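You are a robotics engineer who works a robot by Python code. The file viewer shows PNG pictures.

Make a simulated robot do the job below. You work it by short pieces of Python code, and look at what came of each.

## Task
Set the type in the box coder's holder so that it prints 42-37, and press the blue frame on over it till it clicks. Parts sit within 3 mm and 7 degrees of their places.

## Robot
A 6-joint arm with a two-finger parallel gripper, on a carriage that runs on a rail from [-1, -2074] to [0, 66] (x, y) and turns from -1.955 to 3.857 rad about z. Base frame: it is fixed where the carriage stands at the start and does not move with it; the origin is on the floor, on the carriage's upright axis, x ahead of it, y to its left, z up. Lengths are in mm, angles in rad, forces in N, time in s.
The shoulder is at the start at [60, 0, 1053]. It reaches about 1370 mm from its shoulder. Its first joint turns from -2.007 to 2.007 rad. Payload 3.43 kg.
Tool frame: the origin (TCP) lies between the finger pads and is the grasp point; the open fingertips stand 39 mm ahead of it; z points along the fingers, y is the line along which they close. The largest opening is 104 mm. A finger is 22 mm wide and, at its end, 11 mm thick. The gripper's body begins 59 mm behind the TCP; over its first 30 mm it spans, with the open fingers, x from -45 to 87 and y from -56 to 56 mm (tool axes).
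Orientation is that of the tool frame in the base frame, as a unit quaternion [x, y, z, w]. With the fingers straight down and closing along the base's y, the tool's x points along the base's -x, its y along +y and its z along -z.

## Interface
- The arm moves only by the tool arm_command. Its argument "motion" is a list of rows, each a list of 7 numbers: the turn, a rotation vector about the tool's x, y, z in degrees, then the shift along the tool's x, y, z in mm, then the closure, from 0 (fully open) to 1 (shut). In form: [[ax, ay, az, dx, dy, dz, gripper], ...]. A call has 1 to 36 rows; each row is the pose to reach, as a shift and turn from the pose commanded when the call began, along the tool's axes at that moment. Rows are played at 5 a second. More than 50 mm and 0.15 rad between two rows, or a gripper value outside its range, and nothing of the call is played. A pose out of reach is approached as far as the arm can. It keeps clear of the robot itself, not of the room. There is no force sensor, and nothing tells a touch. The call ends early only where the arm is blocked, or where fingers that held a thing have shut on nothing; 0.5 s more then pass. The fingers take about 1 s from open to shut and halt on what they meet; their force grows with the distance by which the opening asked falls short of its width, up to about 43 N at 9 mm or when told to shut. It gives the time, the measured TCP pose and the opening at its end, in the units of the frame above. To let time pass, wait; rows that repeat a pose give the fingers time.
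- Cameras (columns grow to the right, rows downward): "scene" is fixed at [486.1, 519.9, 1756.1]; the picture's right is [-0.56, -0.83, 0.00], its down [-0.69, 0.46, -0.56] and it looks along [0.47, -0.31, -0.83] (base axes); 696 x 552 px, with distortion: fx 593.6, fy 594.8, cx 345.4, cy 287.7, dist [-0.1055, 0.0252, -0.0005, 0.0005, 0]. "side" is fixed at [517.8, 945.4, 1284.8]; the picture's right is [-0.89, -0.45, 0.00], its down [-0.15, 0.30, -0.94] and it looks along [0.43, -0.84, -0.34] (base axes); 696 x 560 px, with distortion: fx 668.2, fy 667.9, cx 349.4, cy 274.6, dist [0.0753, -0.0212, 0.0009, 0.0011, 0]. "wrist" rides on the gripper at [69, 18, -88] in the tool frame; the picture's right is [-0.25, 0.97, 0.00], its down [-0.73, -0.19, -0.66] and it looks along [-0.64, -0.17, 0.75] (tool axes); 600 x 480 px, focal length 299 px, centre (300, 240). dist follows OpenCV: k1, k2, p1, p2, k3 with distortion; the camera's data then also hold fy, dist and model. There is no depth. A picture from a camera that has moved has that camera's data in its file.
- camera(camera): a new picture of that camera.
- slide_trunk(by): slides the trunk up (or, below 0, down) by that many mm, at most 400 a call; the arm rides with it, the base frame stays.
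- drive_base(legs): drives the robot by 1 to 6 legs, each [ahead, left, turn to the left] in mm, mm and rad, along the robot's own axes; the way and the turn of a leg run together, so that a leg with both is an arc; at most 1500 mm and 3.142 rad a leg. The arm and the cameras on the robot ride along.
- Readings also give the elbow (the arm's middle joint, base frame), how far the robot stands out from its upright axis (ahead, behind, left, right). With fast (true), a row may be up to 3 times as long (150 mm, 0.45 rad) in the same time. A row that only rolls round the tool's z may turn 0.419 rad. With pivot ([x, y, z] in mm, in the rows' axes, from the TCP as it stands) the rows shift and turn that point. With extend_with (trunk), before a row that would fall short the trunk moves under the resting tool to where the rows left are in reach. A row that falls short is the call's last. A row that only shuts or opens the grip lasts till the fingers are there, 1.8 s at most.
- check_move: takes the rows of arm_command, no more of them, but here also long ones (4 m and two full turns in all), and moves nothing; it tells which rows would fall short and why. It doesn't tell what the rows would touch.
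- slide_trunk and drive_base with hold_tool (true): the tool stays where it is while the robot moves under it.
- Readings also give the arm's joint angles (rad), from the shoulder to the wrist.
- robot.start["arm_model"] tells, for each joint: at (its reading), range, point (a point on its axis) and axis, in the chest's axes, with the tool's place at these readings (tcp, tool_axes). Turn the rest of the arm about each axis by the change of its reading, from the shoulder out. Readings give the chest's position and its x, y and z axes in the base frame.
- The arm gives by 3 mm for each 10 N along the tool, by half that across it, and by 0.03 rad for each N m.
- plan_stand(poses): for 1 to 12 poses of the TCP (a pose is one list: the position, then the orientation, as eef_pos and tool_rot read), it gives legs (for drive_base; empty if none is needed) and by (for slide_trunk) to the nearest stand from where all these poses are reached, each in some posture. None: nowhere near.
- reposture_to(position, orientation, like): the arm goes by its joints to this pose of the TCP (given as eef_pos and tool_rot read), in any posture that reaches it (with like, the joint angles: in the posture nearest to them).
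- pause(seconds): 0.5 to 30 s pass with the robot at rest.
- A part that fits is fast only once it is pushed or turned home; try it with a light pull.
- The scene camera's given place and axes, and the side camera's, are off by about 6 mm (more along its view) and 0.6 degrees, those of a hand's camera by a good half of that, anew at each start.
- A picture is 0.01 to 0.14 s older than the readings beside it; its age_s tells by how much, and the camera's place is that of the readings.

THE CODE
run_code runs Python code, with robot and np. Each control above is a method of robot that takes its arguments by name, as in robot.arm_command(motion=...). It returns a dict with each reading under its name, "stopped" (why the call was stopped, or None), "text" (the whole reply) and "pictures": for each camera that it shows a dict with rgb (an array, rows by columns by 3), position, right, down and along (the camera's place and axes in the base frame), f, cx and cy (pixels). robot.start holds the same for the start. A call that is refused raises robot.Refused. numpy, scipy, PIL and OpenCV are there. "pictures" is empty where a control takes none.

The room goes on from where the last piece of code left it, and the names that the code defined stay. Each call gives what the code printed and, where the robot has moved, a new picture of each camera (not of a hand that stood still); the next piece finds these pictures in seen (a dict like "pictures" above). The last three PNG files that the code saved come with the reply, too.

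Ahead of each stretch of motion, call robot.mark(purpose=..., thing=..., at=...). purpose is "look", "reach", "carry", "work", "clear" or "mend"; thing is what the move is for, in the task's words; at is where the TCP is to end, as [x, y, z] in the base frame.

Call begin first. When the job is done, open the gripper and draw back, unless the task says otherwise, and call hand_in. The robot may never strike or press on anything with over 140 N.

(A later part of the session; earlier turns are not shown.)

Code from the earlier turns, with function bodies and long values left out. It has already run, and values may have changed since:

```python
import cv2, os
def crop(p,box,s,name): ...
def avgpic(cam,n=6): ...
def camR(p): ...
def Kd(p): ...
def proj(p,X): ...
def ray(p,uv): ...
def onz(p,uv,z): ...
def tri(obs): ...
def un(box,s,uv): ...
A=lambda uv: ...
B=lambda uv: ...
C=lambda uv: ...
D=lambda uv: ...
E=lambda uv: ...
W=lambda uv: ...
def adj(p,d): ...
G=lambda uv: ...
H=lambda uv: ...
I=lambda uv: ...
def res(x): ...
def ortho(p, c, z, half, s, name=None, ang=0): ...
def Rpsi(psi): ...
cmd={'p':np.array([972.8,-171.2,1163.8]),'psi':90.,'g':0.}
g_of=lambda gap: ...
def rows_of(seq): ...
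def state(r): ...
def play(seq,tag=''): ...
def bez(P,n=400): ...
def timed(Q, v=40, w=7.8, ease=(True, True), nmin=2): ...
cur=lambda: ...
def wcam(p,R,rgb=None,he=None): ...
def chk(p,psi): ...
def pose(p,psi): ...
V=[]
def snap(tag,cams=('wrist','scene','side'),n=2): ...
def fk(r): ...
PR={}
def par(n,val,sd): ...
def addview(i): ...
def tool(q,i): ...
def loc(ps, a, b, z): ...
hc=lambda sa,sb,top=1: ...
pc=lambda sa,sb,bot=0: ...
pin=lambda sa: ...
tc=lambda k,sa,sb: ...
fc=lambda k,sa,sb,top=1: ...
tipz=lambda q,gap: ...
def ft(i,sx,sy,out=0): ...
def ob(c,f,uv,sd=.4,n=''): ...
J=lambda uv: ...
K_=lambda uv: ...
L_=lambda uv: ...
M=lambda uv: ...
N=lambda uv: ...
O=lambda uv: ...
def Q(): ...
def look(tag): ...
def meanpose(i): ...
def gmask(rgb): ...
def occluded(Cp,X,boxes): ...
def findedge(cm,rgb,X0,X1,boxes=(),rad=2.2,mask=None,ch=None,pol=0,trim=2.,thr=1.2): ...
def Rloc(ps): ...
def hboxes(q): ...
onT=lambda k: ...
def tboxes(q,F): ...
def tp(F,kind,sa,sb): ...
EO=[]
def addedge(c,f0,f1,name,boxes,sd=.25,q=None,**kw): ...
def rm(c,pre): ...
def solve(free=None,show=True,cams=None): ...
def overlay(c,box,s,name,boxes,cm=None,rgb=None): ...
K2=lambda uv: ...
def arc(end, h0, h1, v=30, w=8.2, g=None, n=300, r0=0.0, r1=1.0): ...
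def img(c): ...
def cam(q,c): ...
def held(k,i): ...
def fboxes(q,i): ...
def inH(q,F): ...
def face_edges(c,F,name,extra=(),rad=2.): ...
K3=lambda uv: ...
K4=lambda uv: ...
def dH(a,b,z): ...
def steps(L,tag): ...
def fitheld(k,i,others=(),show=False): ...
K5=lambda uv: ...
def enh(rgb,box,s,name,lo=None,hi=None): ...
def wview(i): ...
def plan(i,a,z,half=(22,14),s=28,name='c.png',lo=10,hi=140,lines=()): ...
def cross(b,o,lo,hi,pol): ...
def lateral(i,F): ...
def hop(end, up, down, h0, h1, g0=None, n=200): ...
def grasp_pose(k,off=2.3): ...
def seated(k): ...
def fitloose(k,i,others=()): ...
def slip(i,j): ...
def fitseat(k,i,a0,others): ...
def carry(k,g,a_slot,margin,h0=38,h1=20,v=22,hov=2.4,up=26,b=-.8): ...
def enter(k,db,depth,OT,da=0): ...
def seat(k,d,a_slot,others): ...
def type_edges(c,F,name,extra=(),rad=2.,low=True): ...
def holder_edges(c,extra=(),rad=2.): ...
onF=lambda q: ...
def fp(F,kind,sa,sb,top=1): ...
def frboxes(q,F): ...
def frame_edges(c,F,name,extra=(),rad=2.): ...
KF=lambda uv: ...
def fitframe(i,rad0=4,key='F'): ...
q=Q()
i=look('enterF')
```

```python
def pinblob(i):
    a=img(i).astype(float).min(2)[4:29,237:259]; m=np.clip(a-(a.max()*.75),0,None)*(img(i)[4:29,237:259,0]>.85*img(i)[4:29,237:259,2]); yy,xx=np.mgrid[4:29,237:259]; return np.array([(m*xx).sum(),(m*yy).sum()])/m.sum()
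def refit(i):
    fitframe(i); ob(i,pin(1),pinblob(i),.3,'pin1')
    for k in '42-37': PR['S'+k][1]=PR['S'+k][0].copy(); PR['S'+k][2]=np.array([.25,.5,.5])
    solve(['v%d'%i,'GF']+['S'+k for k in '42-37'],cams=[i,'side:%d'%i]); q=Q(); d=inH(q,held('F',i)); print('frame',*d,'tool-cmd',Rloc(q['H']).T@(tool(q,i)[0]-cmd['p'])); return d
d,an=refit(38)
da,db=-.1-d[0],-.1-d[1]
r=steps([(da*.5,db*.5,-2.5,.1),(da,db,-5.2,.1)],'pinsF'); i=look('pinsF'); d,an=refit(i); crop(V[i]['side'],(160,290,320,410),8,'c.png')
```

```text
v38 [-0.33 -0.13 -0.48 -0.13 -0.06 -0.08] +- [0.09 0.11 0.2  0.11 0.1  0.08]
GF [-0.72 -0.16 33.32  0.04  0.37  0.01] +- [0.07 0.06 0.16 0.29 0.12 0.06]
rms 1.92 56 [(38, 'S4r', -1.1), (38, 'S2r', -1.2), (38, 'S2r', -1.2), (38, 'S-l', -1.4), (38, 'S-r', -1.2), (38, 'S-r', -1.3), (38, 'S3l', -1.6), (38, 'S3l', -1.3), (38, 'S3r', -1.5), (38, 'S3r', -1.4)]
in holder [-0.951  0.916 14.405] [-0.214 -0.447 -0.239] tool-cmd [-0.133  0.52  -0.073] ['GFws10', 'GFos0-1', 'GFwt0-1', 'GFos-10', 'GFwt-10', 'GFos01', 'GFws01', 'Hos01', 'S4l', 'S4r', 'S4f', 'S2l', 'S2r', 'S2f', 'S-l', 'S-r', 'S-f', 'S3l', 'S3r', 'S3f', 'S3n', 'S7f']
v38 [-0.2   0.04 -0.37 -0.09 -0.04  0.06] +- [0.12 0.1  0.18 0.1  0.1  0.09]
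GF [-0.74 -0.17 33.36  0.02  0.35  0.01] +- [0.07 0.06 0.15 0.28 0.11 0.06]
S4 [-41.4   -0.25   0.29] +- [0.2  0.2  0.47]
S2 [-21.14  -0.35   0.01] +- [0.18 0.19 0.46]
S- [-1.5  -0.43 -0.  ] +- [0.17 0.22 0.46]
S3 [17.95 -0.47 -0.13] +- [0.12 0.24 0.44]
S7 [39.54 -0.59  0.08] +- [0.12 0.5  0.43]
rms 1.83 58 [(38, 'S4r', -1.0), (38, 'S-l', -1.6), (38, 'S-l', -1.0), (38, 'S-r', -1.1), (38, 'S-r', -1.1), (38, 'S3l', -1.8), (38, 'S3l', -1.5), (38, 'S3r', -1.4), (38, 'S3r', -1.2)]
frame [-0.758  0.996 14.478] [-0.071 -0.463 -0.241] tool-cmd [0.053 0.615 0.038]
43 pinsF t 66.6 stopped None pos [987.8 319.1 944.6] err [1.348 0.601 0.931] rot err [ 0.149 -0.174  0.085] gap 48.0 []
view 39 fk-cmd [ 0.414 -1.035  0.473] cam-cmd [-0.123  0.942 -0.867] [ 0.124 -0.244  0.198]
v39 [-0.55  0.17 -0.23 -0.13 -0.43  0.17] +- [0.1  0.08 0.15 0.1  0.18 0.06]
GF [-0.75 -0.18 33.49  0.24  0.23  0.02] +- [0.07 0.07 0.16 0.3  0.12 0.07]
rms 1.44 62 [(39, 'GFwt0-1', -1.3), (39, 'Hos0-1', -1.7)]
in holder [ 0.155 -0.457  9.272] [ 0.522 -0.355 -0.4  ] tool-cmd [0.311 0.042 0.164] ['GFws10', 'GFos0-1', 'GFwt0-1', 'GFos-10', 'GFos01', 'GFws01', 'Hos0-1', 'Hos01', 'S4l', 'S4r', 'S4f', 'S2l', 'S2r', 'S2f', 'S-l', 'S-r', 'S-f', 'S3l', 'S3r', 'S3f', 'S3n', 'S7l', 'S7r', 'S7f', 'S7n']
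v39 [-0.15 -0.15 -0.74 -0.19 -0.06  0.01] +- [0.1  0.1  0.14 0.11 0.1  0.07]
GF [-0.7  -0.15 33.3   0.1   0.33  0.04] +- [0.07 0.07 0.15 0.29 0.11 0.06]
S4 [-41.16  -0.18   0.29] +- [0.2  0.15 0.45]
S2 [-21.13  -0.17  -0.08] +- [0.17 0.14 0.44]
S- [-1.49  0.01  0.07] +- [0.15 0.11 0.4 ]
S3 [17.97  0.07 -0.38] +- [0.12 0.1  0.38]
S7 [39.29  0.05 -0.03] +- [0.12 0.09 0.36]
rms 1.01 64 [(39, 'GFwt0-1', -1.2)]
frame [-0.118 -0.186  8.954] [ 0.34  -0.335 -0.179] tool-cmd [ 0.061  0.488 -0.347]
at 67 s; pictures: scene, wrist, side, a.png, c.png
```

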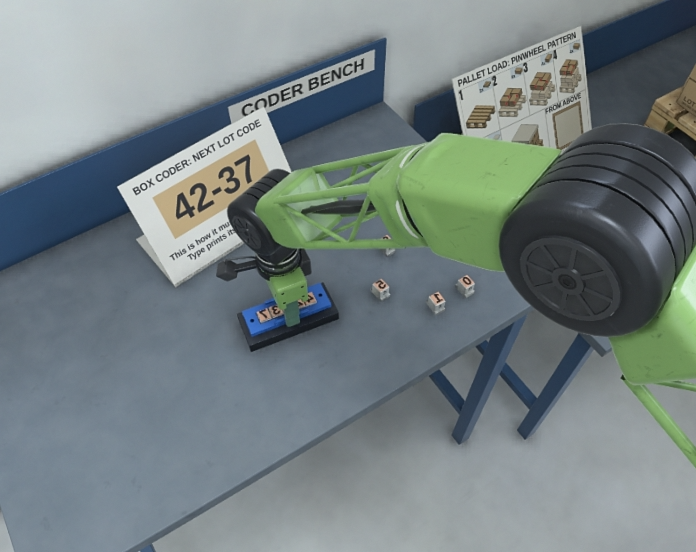

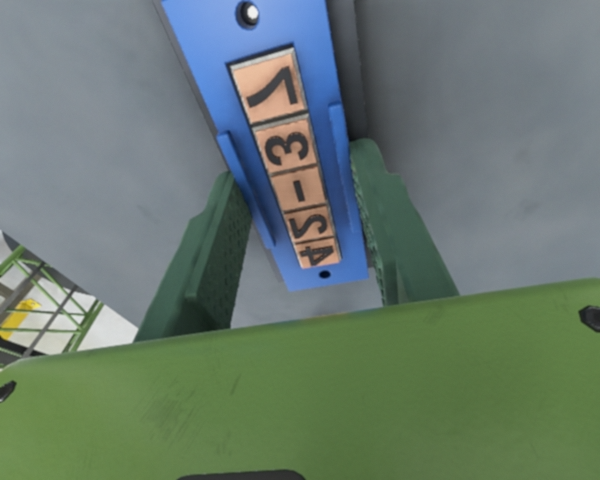

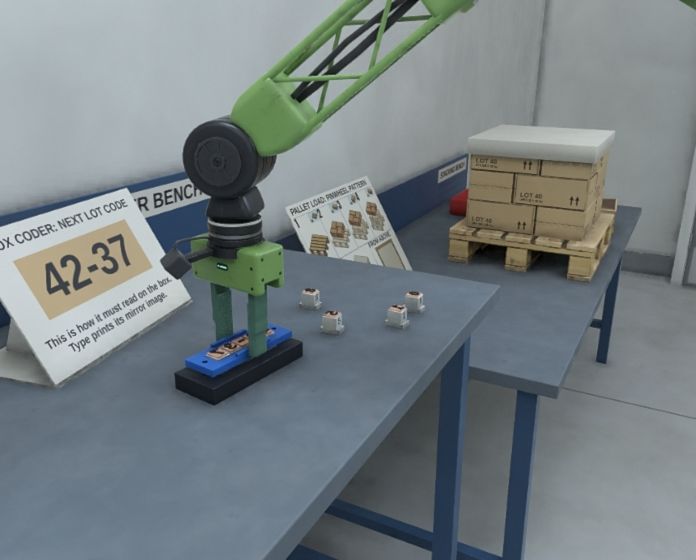

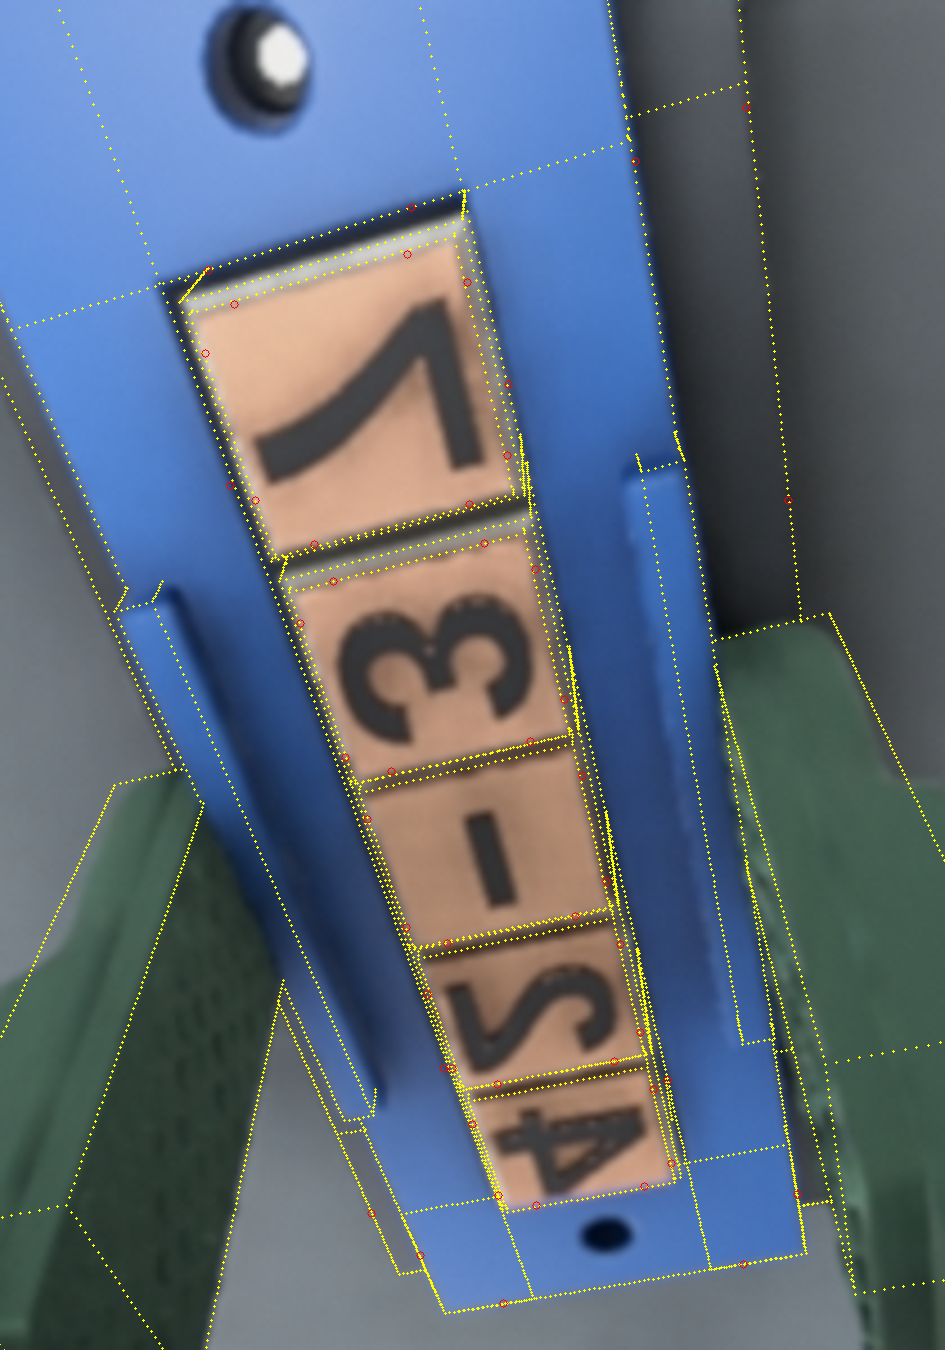

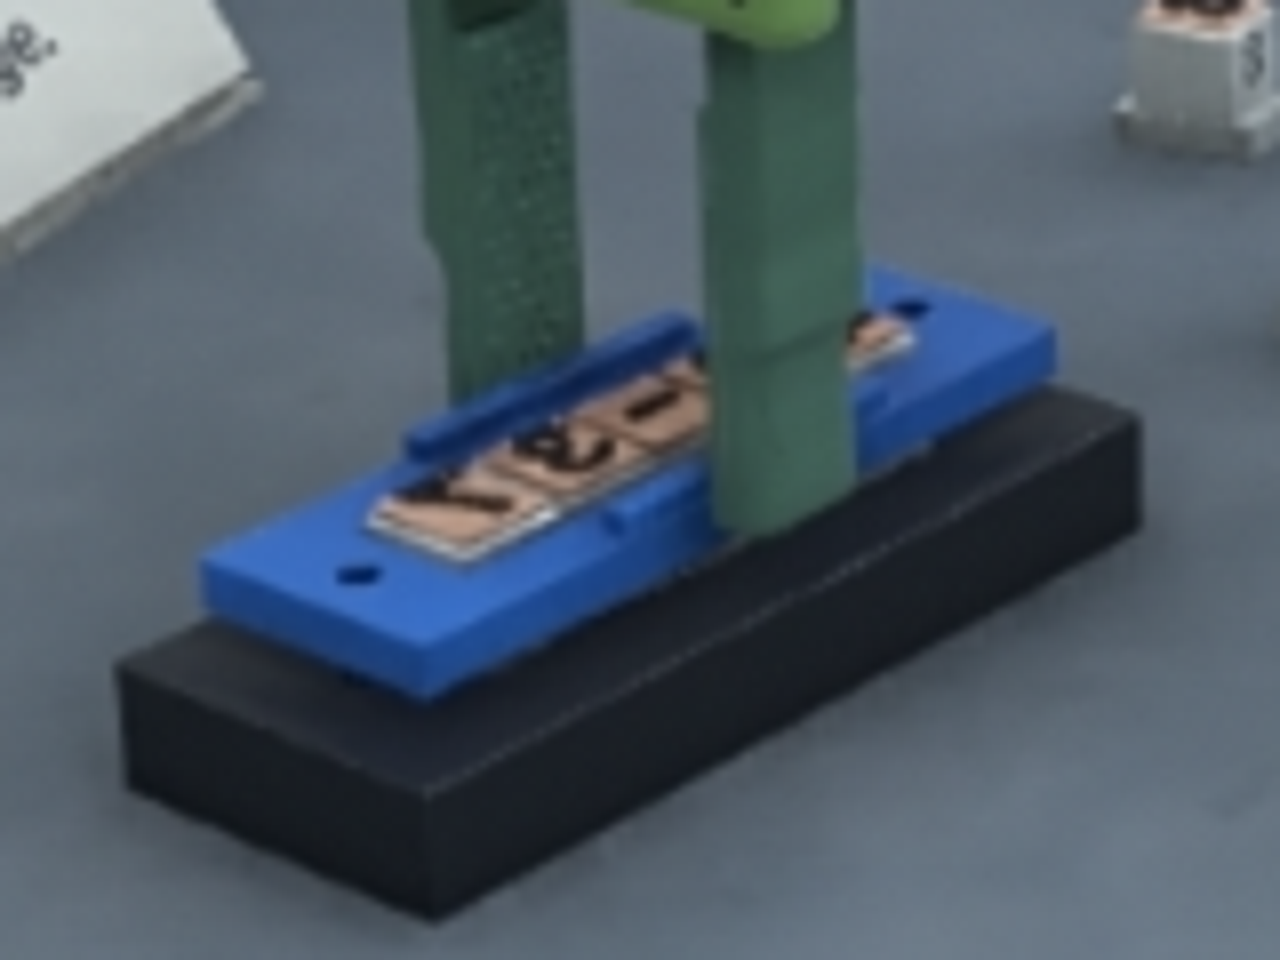

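```python
robot.mark(purpose='work',thing='blue frame',at=[*map(float,cmd['p']+[0,0,-10.5])])
r=steps([(0,0,-1.8,-.2),(0,0,-3.8,-.2),(0,0,-6,-.2),(0,0,-8.2,-.2),(0,0,-10.5,-.2)],'pressF'); i=look('pressF')
PR['GF'][2][2]=3; PR['GF'][2][4]=3
d,an=refit(i); crop(V[i]['wrist'],(150,0,420,300),4,'b.png'); crop(V[i]['side'],(160,290,320,410),8,'c.png')
```

```text
44 pressF t 67.9 stopped None pos [986.4 318.  936.1] err [-0.052 -0.499  2.931] rot err [-0.249 -0.062  0.124] gap 48.0 []
view 40 fk-cmd [ 0.07  -0.115  2.769] cam-cmd [-0.246  0.689  1.895] [-0.166 -0.17   0.211]
v40 [ 1.03  0.01 -0.36 -0.19  0.15 -0.26] +- [0.06 0.09 0.15 0.09 0.11 0.07]
GF [-0.67 -0.   33.32  0.16  0.3  -0.04] +- [0.07 0.07 0.16 0.29 0.12 0.07]
rms 1.24 62 [(40, 'Hos01', -0.9), (40, 'S4r', -1.1), (40, 'S3l', -1.0), (40, 'S7n', 1.1)]
in holder [-0.215  0.341  1.17 ] [0.004 0.076 0.165] tool-cmd [0.158 1.04  2.384] ['GFws10', 'GFos0-1', 'GFos-10', 'GFos01', 'GFws01', 'Hos0-1', 'Hos-10', 'Hos01', 'S4l', 'S4r', 'S4f', 'S2l', 'S2r', 'S2f', 'S-l', 'S-r', 'S-f', 'S3l', 'S3r', 'S3f', 'S3n', 'S7l', 'S7r', 'S7f', 'S7n']
v40 [ 0.81  0.15 -0.18 -0.16 -0.07  0.03] +- [0.09 0.08 0.12 0.09 0.1  0.07]
GF [-0.68 -0.01 33.35  0.2   0.29 -0.04] +- [0.07 0.07 0.15 0.29 0.11 0.07]
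S4 [-41.13  -0.03   0.28] +- [0.18 0.15 0.44]
S2 [-21.11  -0.16   0.1 ] +- [0.16 0.13 0.43]
S- [-1.43 -0.21  0.2 ] +- [0.14 0.11 0.4 ]
S3 [18.04 -0.46  0.08] +- [0.11 0.1  0.39]
S7 [39.26 -0.47  0.21] +- [0.11 0.1  0.35]
rms 0.9 64 [(40, 'S7f', 1.1)]
frame [-0.07   0.22   1.315] [ 0.282  0.019 -0.016] tool-cmd [0.266 0.796 2.562]
at 68 s; pictures: scene, wrist, side, a.png, b.png, c.png
```

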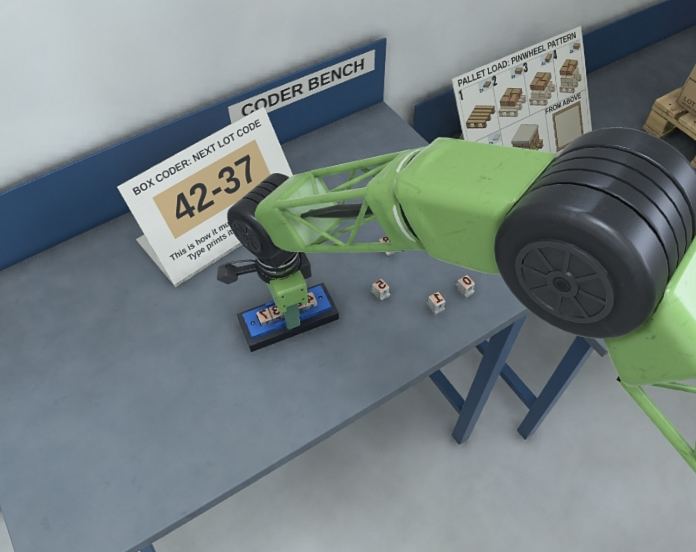

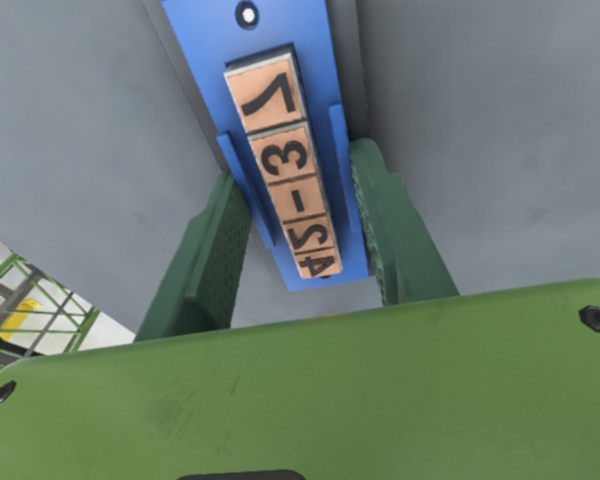

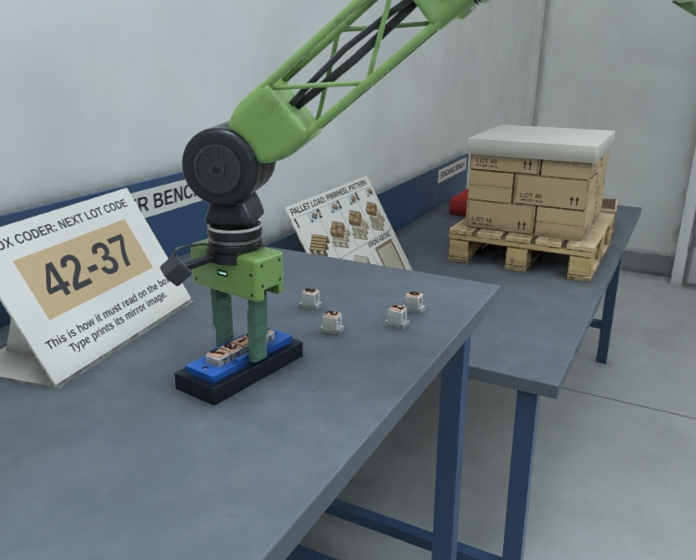

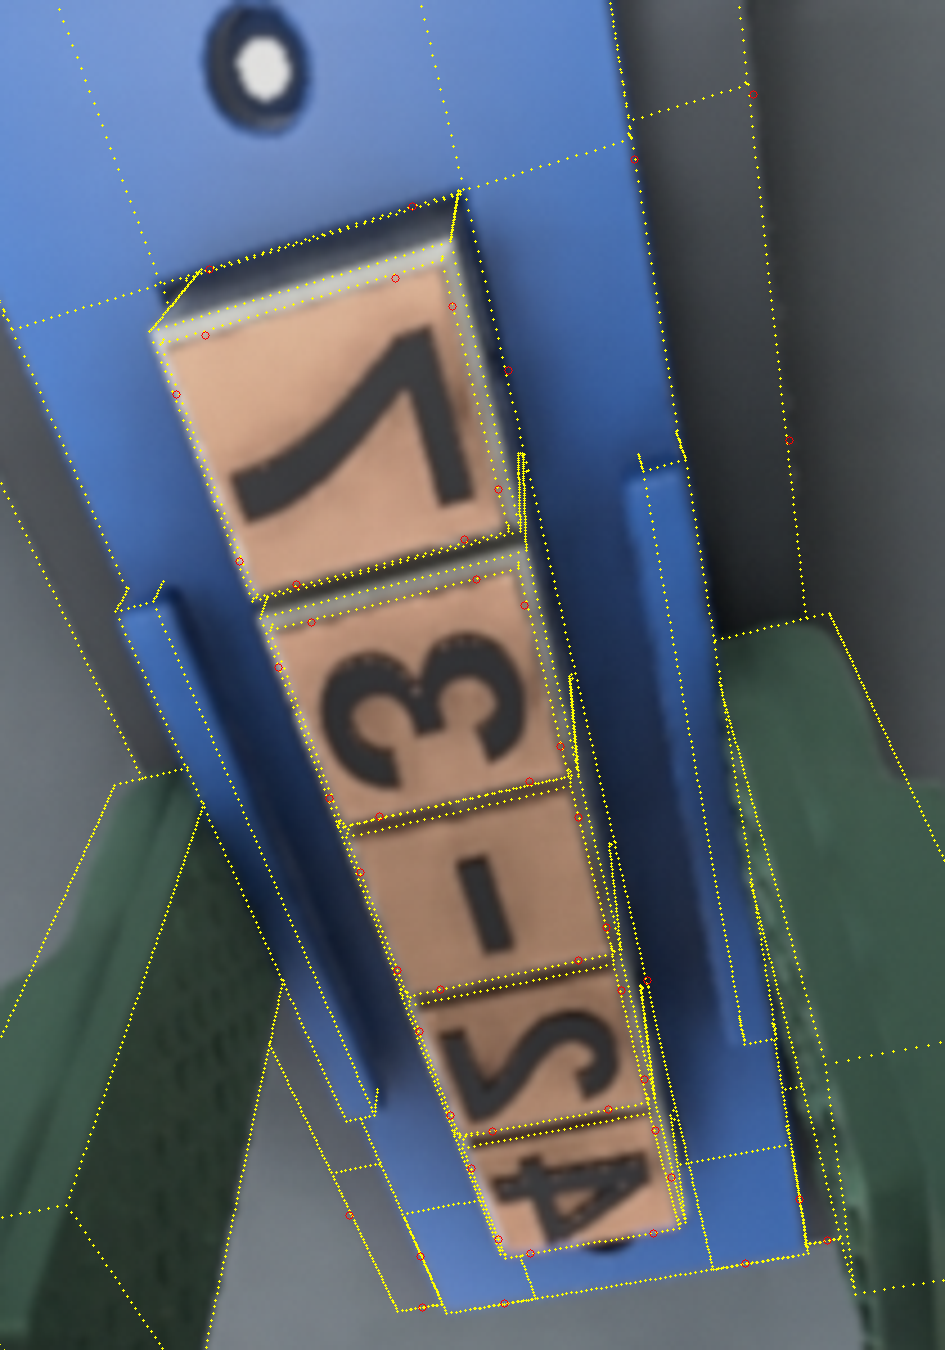

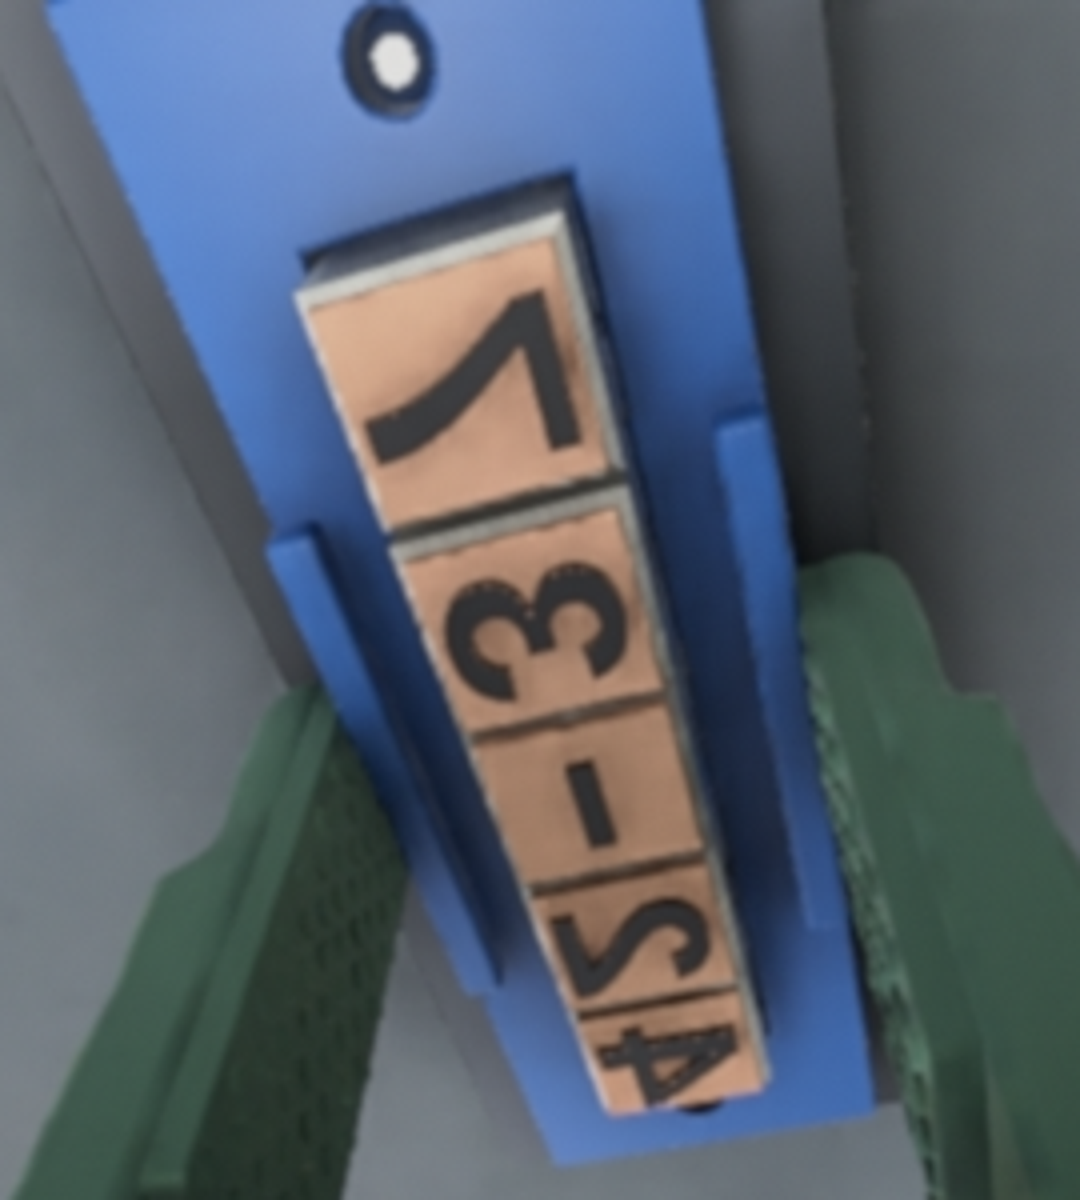

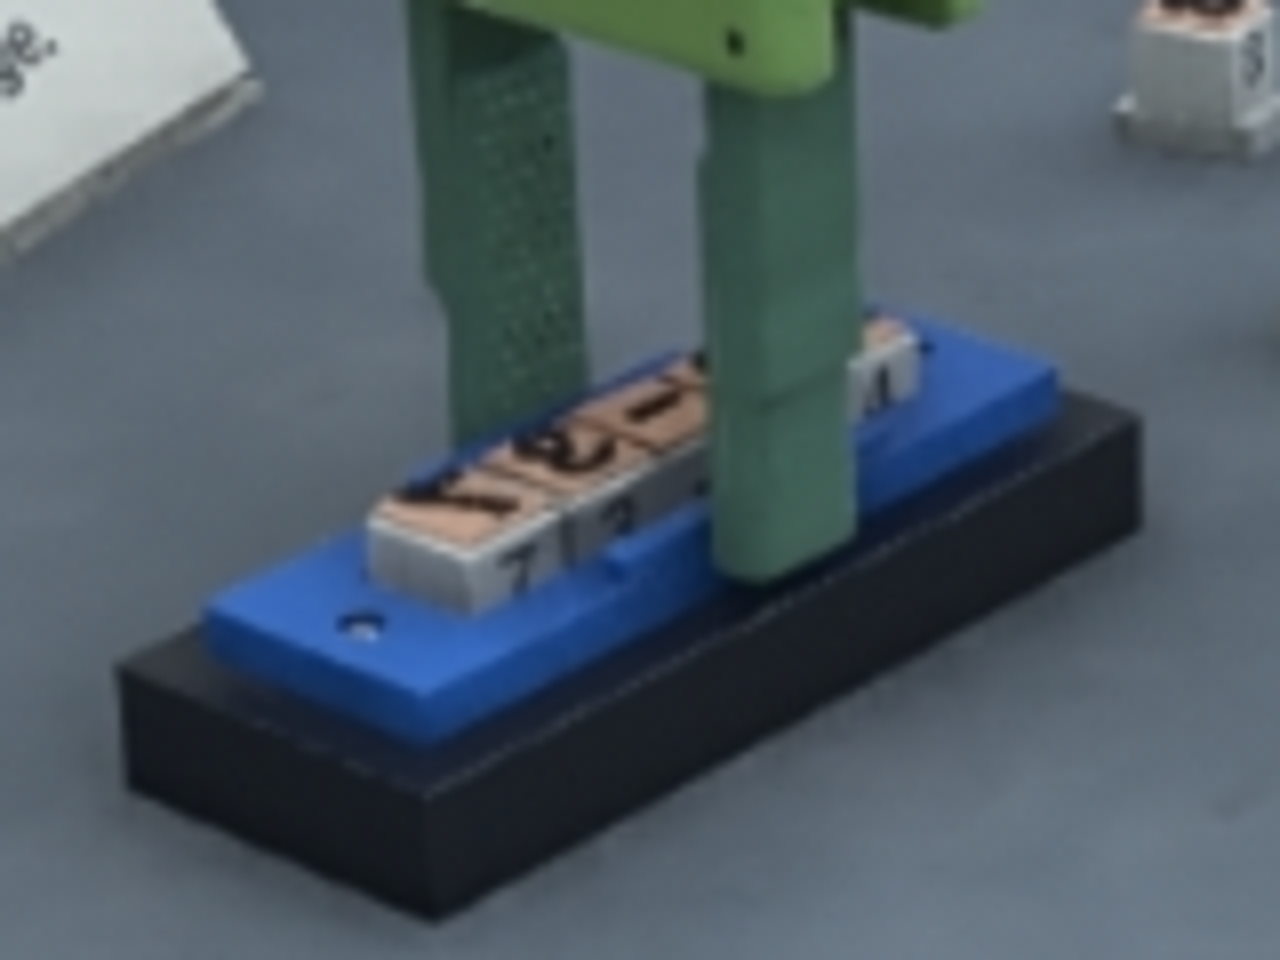

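```python
r=steps([(0,0,-1.7),(0,0,-3.4),(0,0,-5)],'pressF2'); i=look('pressF2')
d,an=refit(i); os.remove('a.png'); crop(V[i]['wrist'],(150,0,420,300),4,'b.png'); crop(V[i]['side'],(160,290,320,410),8,'c.png')
```

```text
45 pressF2 t 68.7 stopped None pos [986.4 318.  936. ] err [-0.052 -0.499  7.831] rot err [-0.249 -0.062  0.124] gap 48.0 []
view 41 fk-cmd [0.493 0.119 7.2  ] cam-cmd [-0.346  0.689  6.895] [-0.166 -0.17   0.211]
v41 [ 0.71  0.06  0.08 -0.06 -0.01  0.04] +- [0.05 0.08 0.13 0.09 0.09 0.05]
GF [-0.7  -0.03 33.42  0.18  0.24 -0.02] +- [0.07 0.07 0.15 0.29 0.11 0.07]
rms 1.01 60 [(41, 'S7f', 1.0)]
in holder [-0.048  0.171  1.28 ] [ 0.275 -0.024  0.039] tool-cmd [0.258 0.807 7.602] ['GFws10', 'GFos0-1', 'GFos-10', 'GFos01', 'GFws01', 'Hos0-1', 'Hos01', 'S4l', 'S4r', 'S4f', 'S2l', 'S2r', 'S2f', 'S-l', 'S-r', 'S-f', 'S3l', 'S3r', 'S3f', 'S3n', 'S7l', 'S7r', 'S7f', 'S7n']
v41 [ 0.65  0.06  0.08 -0.04 -0.05  0.06] +- [0.09 0.08 0.13 0.09 0.1  0.07]
GF [-0.7  -0.03 33.42  0.2   0.24 -0.02] +- [0.07 0.07 0.15 0.29 0.11 0.07]
S4 [-41.07  -0.04   0.31] +- [0.19 0.15 0.44]
S2 [-21.09  -0.2    0.18] +- [0.17 0.13 0.42]
S- [-1.41 -0.27  0.22] +- [0.15 0.11 0.39]
S3 [18.01 -0.54  0.39] +- [0.11 0.1  0.38]
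S7 [39.24 -0.57  0.33] +- [0.11 0.09 0.36]
rms 0.97 62 []
frame [-0.053  0.131  1.285] [ 0.299 -0.042  0.019] tool-cmd [0.239 0.746 7.605]
at 69 s; pictures: scene, wrist, side, b.png, c.png
```

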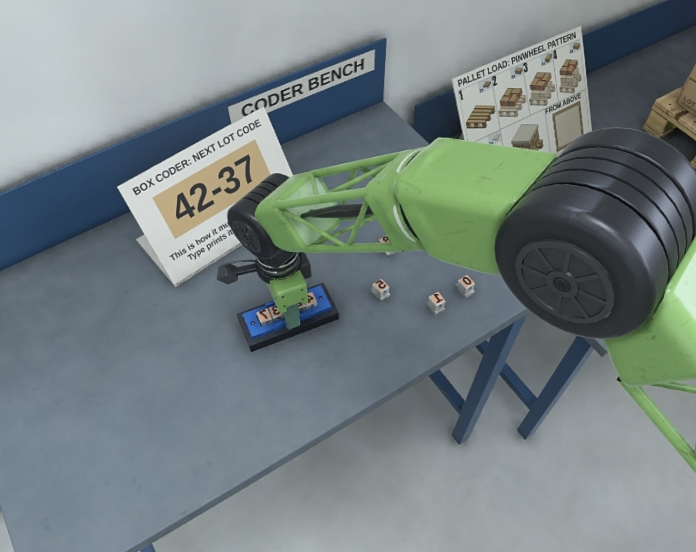

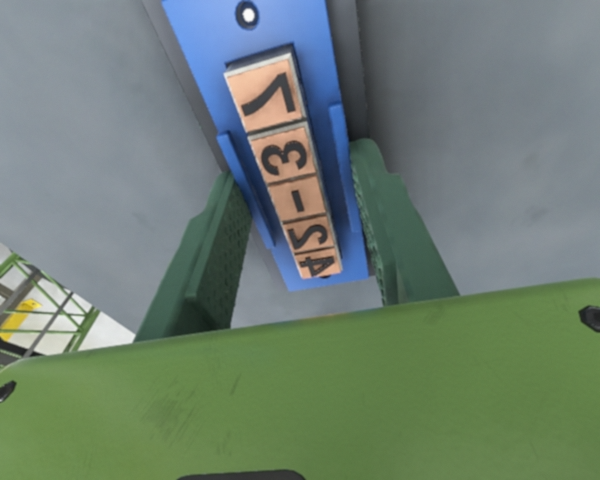

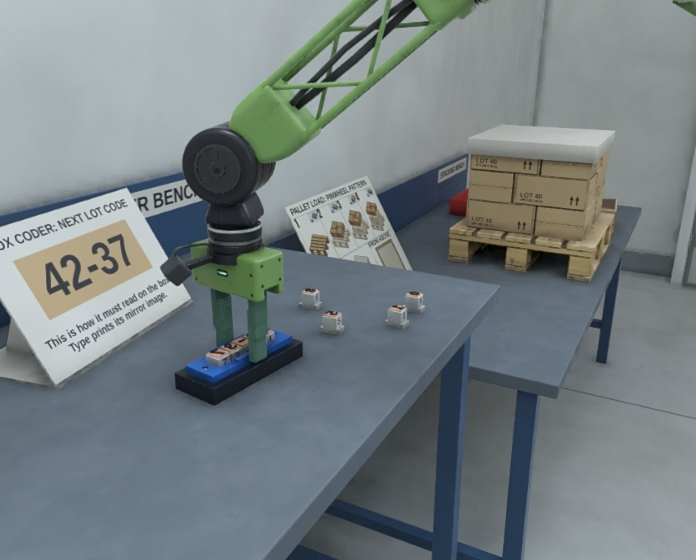

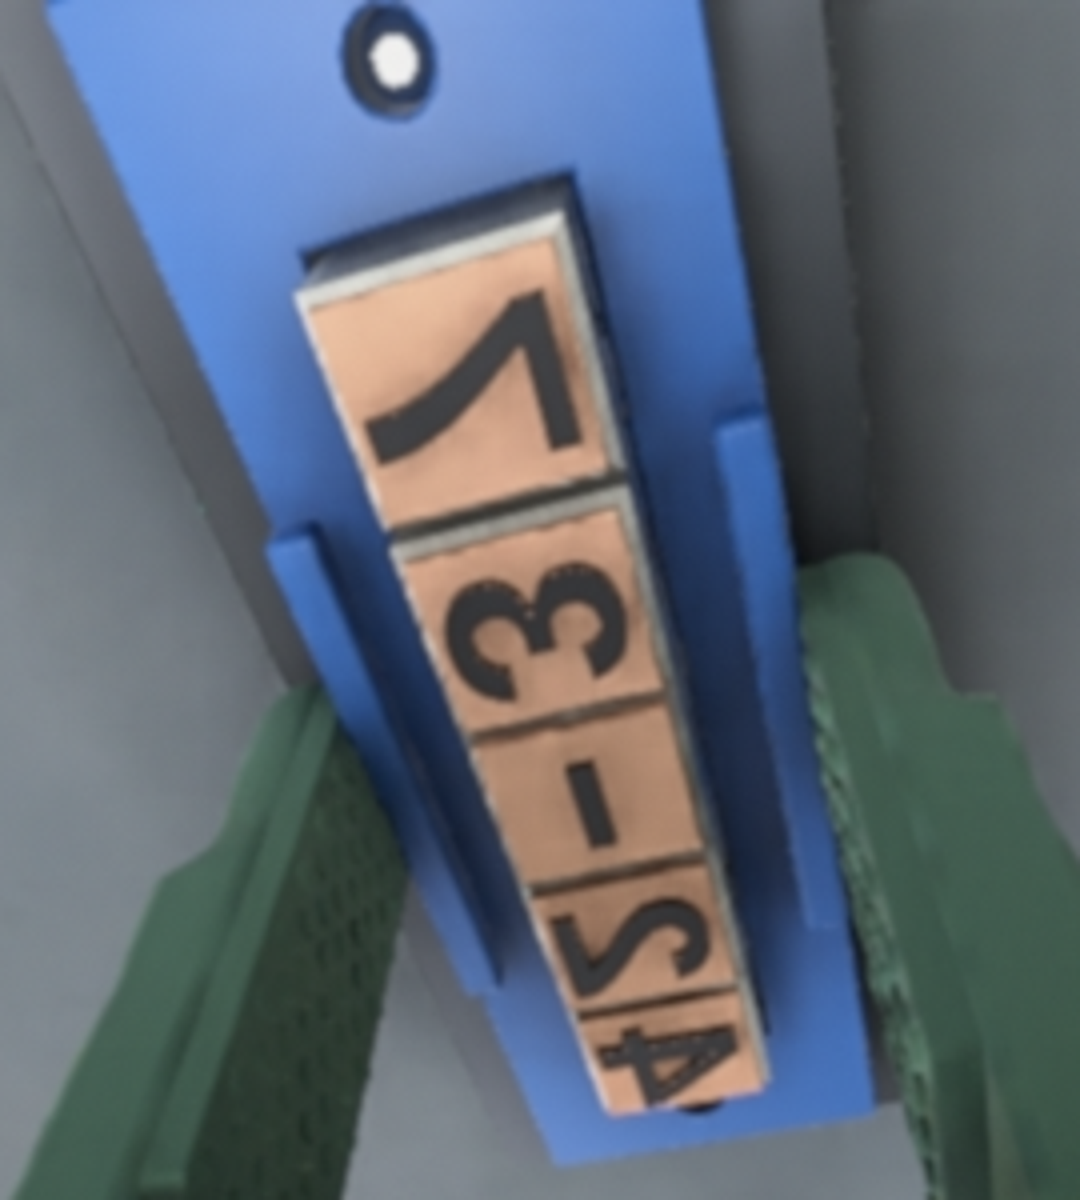

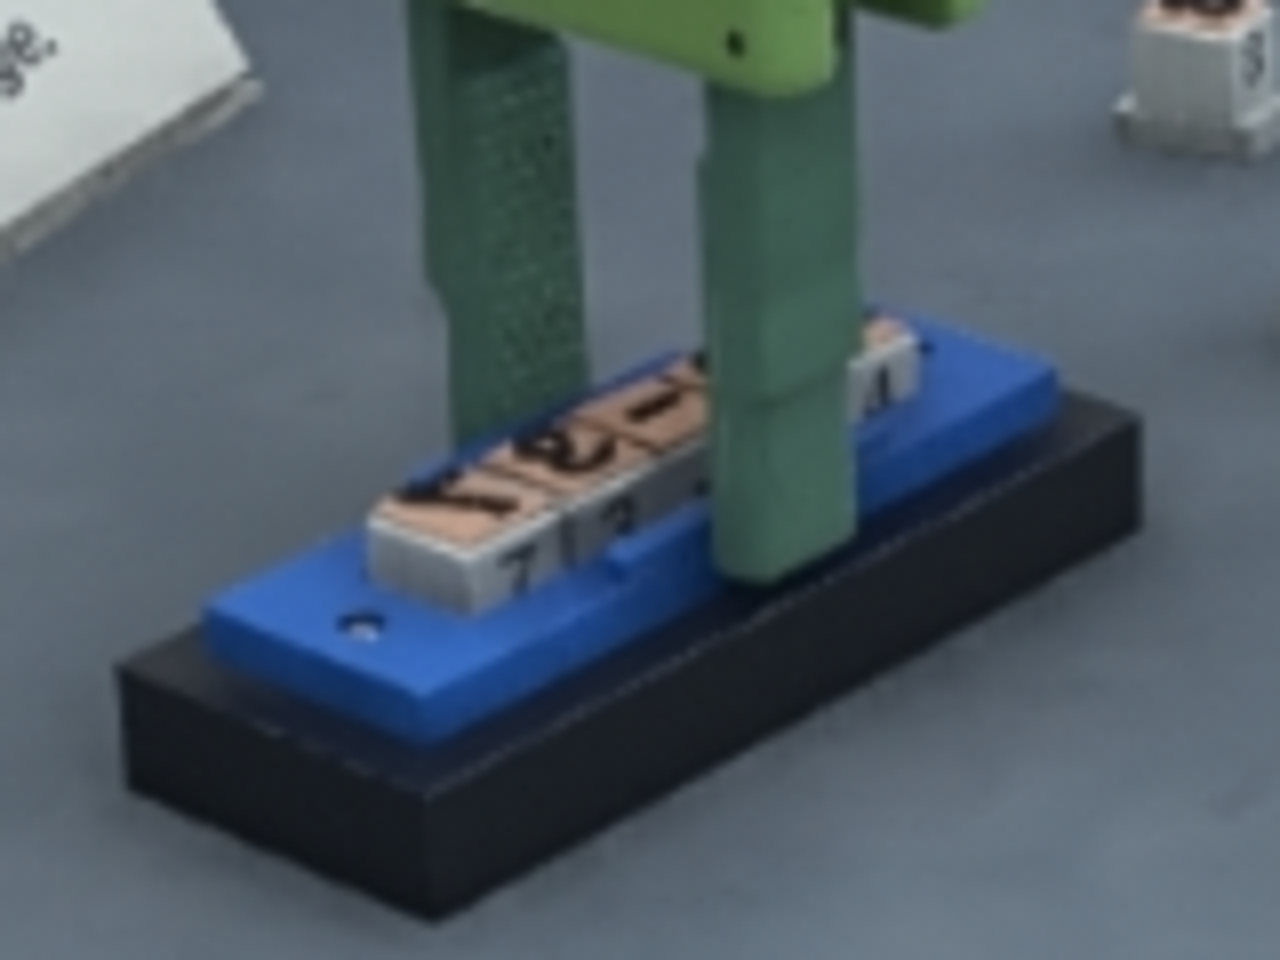

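```python
r=steps([(0,0,-1.7),(0,0,-3.4),(0,0,-5)],'pressF3'); i=look('pressF3')
d,an=refit(i); os.remove('a.png'); crop(V[i]['wrist'],(150,0,420,300),4,'b.png'); crop(V[i]['side'],(160,290,320,410),8,'c.png')
```

```text
46 pressF3 t 69.6 stopped None pos [986.4 318.  936. ] err [-0.052 -0.499 12.831] rot err [-0.087 -0.074  0.124] gap 48.0 []
view 42 fk-cmd [ 0.051  0.601 12.887] cam-cmd [-0.321  0.695 11.882] [-0.16  -0.184  0.215]
v42 [ 0.81 -0.07 -0.03 -0.16 -0.04  0.06] +- [0.05 0.08 0.13 0.09 0.09 0.06]
GF [-0.71 -0.   33.48  0.19  0.23 -0.04] +- [0.07 0.07 0.16 0.29 0.12 0.07]
rms 1.16 60 [(42, 'S4r', -1.7)]
in holder [-0.055  0.18   1.34 ] [ 0.317  0.021 -0.007] tool-cmd [ 0.281  0.76  12.719] ['GFws10', 'GFos0-1', 'GFos-10', 'GFos01', 'GFws01', 'Hos0-1', 'Hos-10', 'Hos01', 'S4l', 'S4r', 'S2l', 'S2r', 'S2f', 'S-l', 'S-r', 'S-f', 'S3l', 'S3r', 'S3f', 'S3n', 'S7l', 'S7r', 'S7f', 'S7n']
v42 [ 0.81 -0.09  0.   -0.15 -0.04  0.08] +- [0.09 0.08 0.13 0.09 0.09 0.07]
GF [-0.71 -0.   33.51  0.19  0.22 -0.04] +- [0.07 0.07 0.16 0.29 0.12 0.07]
S4 [-41.07   0.02   0.5 ] +- [0.25 0.16 0.47]
S2 [-21.18  -0.19   0.29] +- [0.16 0.13 0.42]
S- [-1.49 -0.27  0.27] +- [0.15 0.11 0.39]
S3 [17.99 -0.54  0.55] +- [0.11 0.1  0.37]
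S7 [39.22 -0.57  0.41] +- [0.11 0.1  0.36]
rms 1.12 62 [(42, 'S4r', -1.6)]
frame [-0.075  0.189  1.346] [ 0.333  0.025 -0.012] tool-cmd [ 0.263  0.769 12.748]
at 70 s; pictures: scene, wrist, side, b.png, c.png
```

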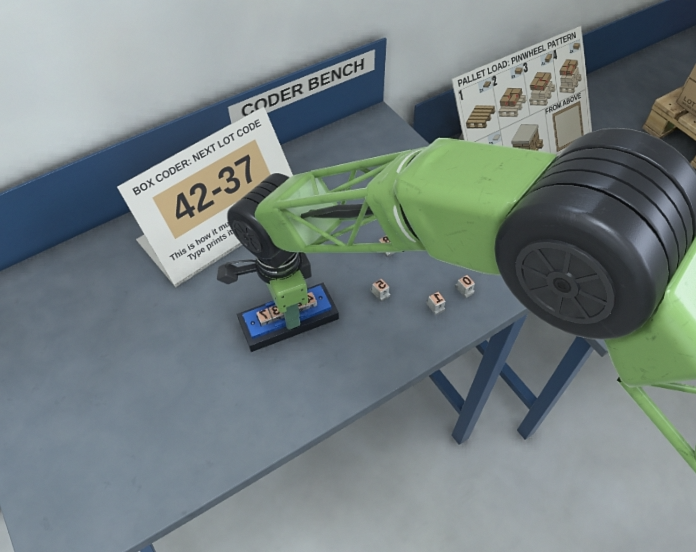

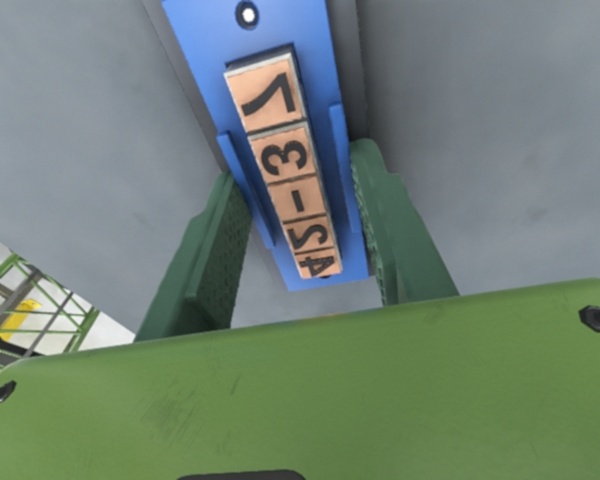

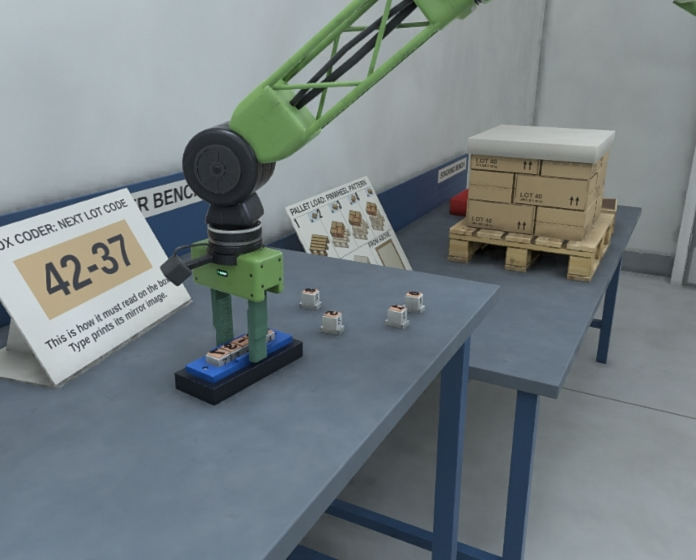

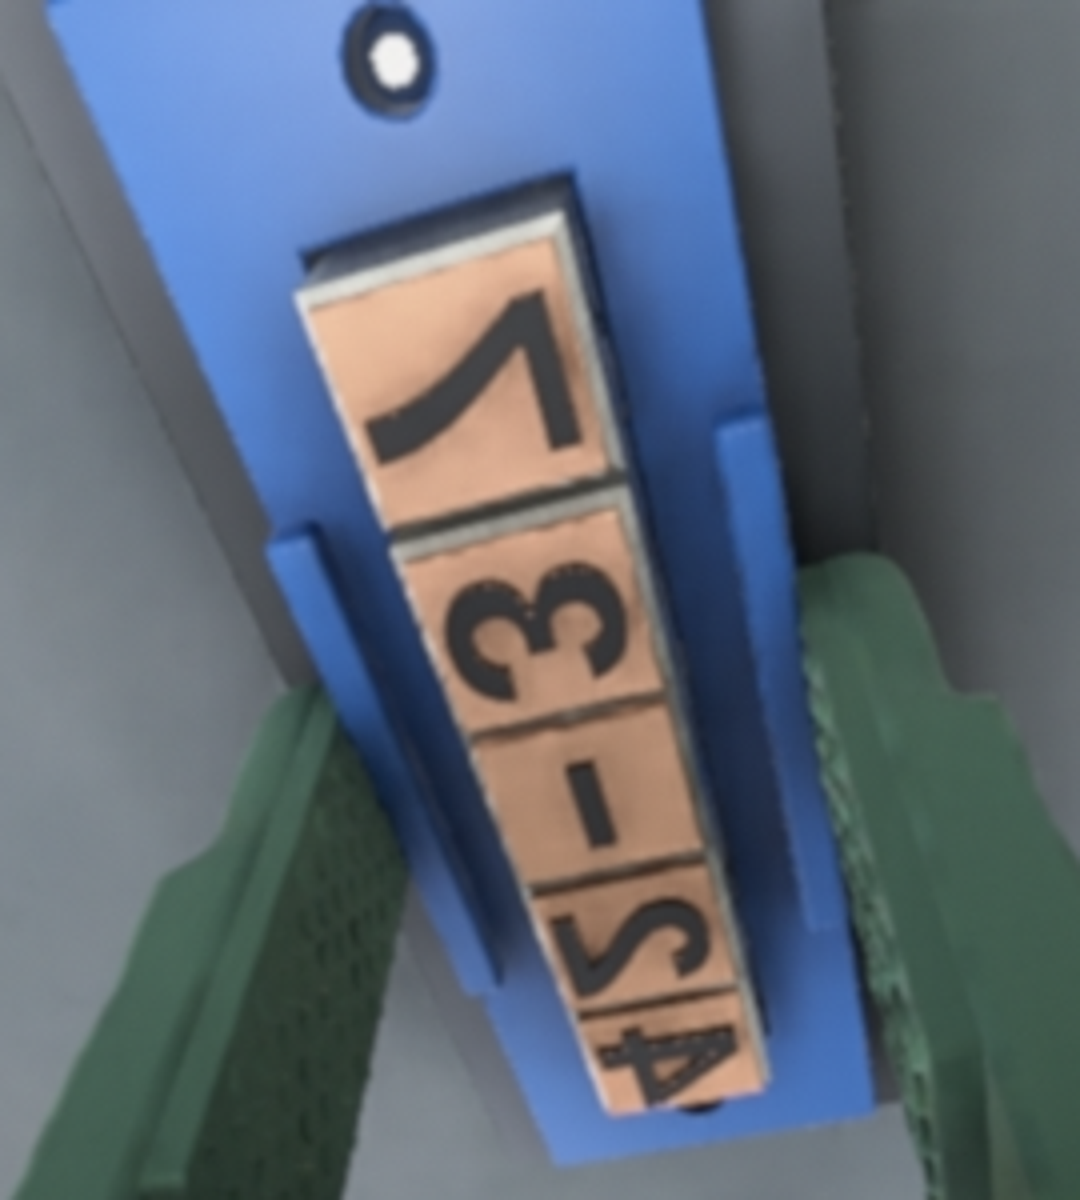

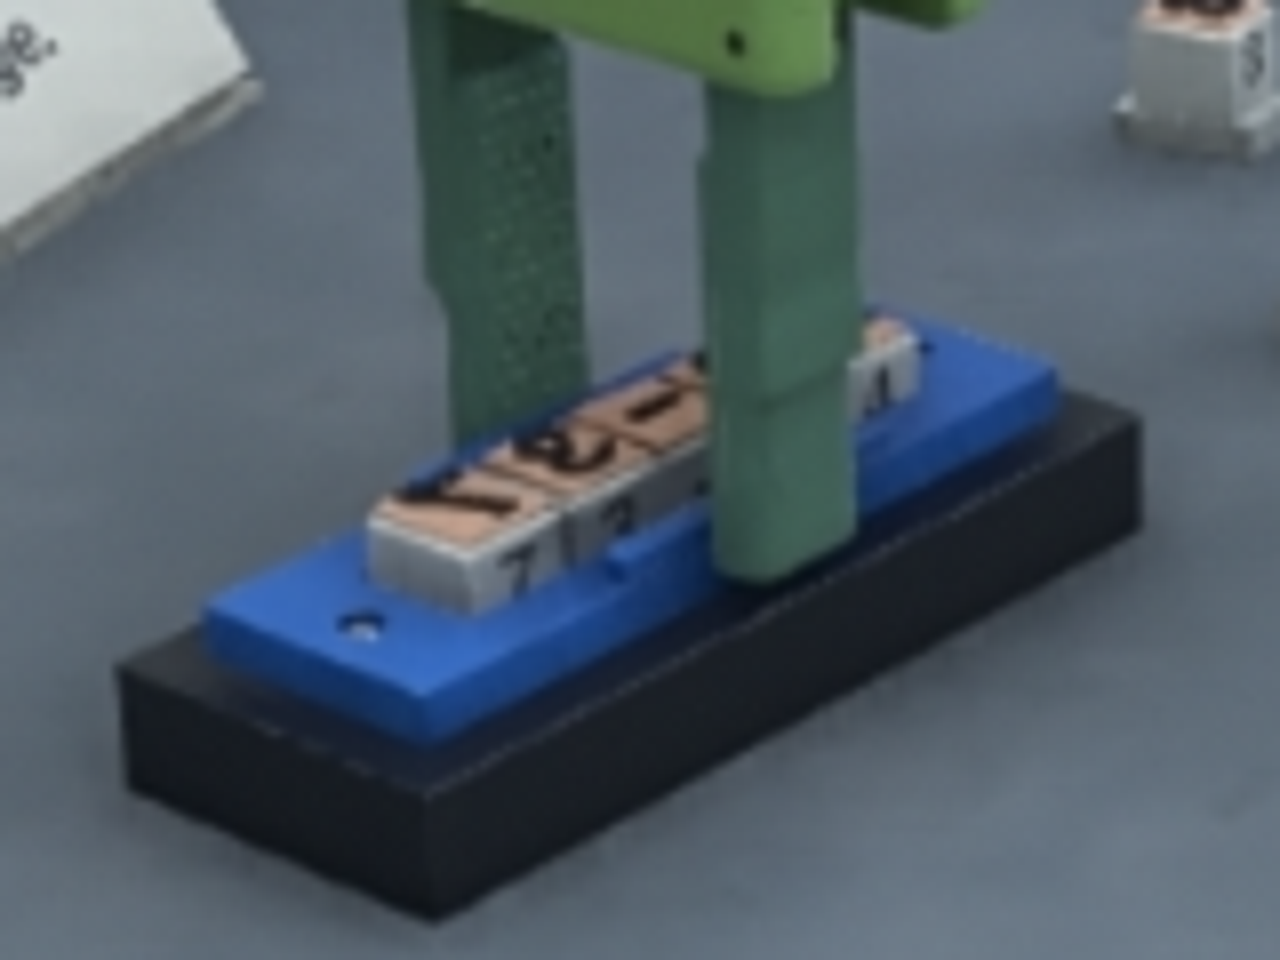

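```python
robot.mark(purpose='work',thing='blue frame',at=[*map(float,cmd['p']+[0,0,15.6])])
r=steps([(0,0,5),(0,0,10),(0,0,13.4),(0,0,15.6)],'pullF'); i=look('pullF')
d,an=refit(i); os.remove('a.png'); crop(V[i]['wrist'],(150,0,420,300),4,'b.png'); crop(V[i]['side'],(160,290,320,410),8,'c.png')
```

```text
47 pullF t 70.6 stopped None pos [986.4 318.  936.1] err [-0.052 -0.499 -2.669] rot err [-0.249 -0.062  0.124] gap 48.0 []
view 43 fk-cmd [-0.013 -0.714 -2.779] cam-cmd [-0.315  0.653 -3.656] [-0.187 -0.122  0.216]
v43 [ 0.82  0.35 -0.13 -0.06 -0.07  0.04] +- [0.05 0.08 0.13 0.07 0.09 0.05]
GF [-0.7  -0.01 33.44  0.21  0.23 -0.05] +- [0.07 0.07 0.15 0.29 0.11 0.07]
rms 0.98 62 [(43, 'S4r', -1.1)]
in holder [-0.077  0.178  1.316] [0.335 0.006 0.01 ] tool-cmd [ 0.243  0.761 -2.95 ] ['GFws10', 'GFos0-1', 'GFos-10', 'GFos01', 'GFws01', 'Hos0-1', 'Hos-10', 'Hos01', 'S4l', 'S4r', 'S4f', 'S2l', 'S2r', 'S2f', 'S-l', 'S-r', 'S-f', 'S3l', 'S3r', 'S3f', 'S3n', 'S7l', 'S7r', 'S7f', 'S7n']
v43 [ 0.82  0.37 -0.11 -0.06 -0.07  0.03] +- [0.09 0.08 0.12 0.08 0.1  0.07]
GF [-0.7  -0.01 33.44  0.21  0.23 -0.05] +- [0.07 0.07 0.15 0.29 0.11 0.07]
S4 [-41.11   0.01   0.62] +- [0.18 0.15 0.45]
S2 [-21.15  -0.23   0.35] +- [0.16 0.13 0.42]
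S- [-1.47 -0.28  0.22] +- [0.14 0.11 0.39]
S3 [17.99 -0.54  0.59] +- [0.11 0.1  0.37]
S7 [39.22 -0.58  0.46] +- [0.1  0.09 0.36]
rms 0.96 64 [(43, 'S4r', -1.0)]
frame [-0.059  0.171  1.326] [0.324 0.009 0.01 ] tool-cmd [ 0.263  0.753 -2.934]
at 71 s; pictures: scene, wrist, side, b.png, c.png
```

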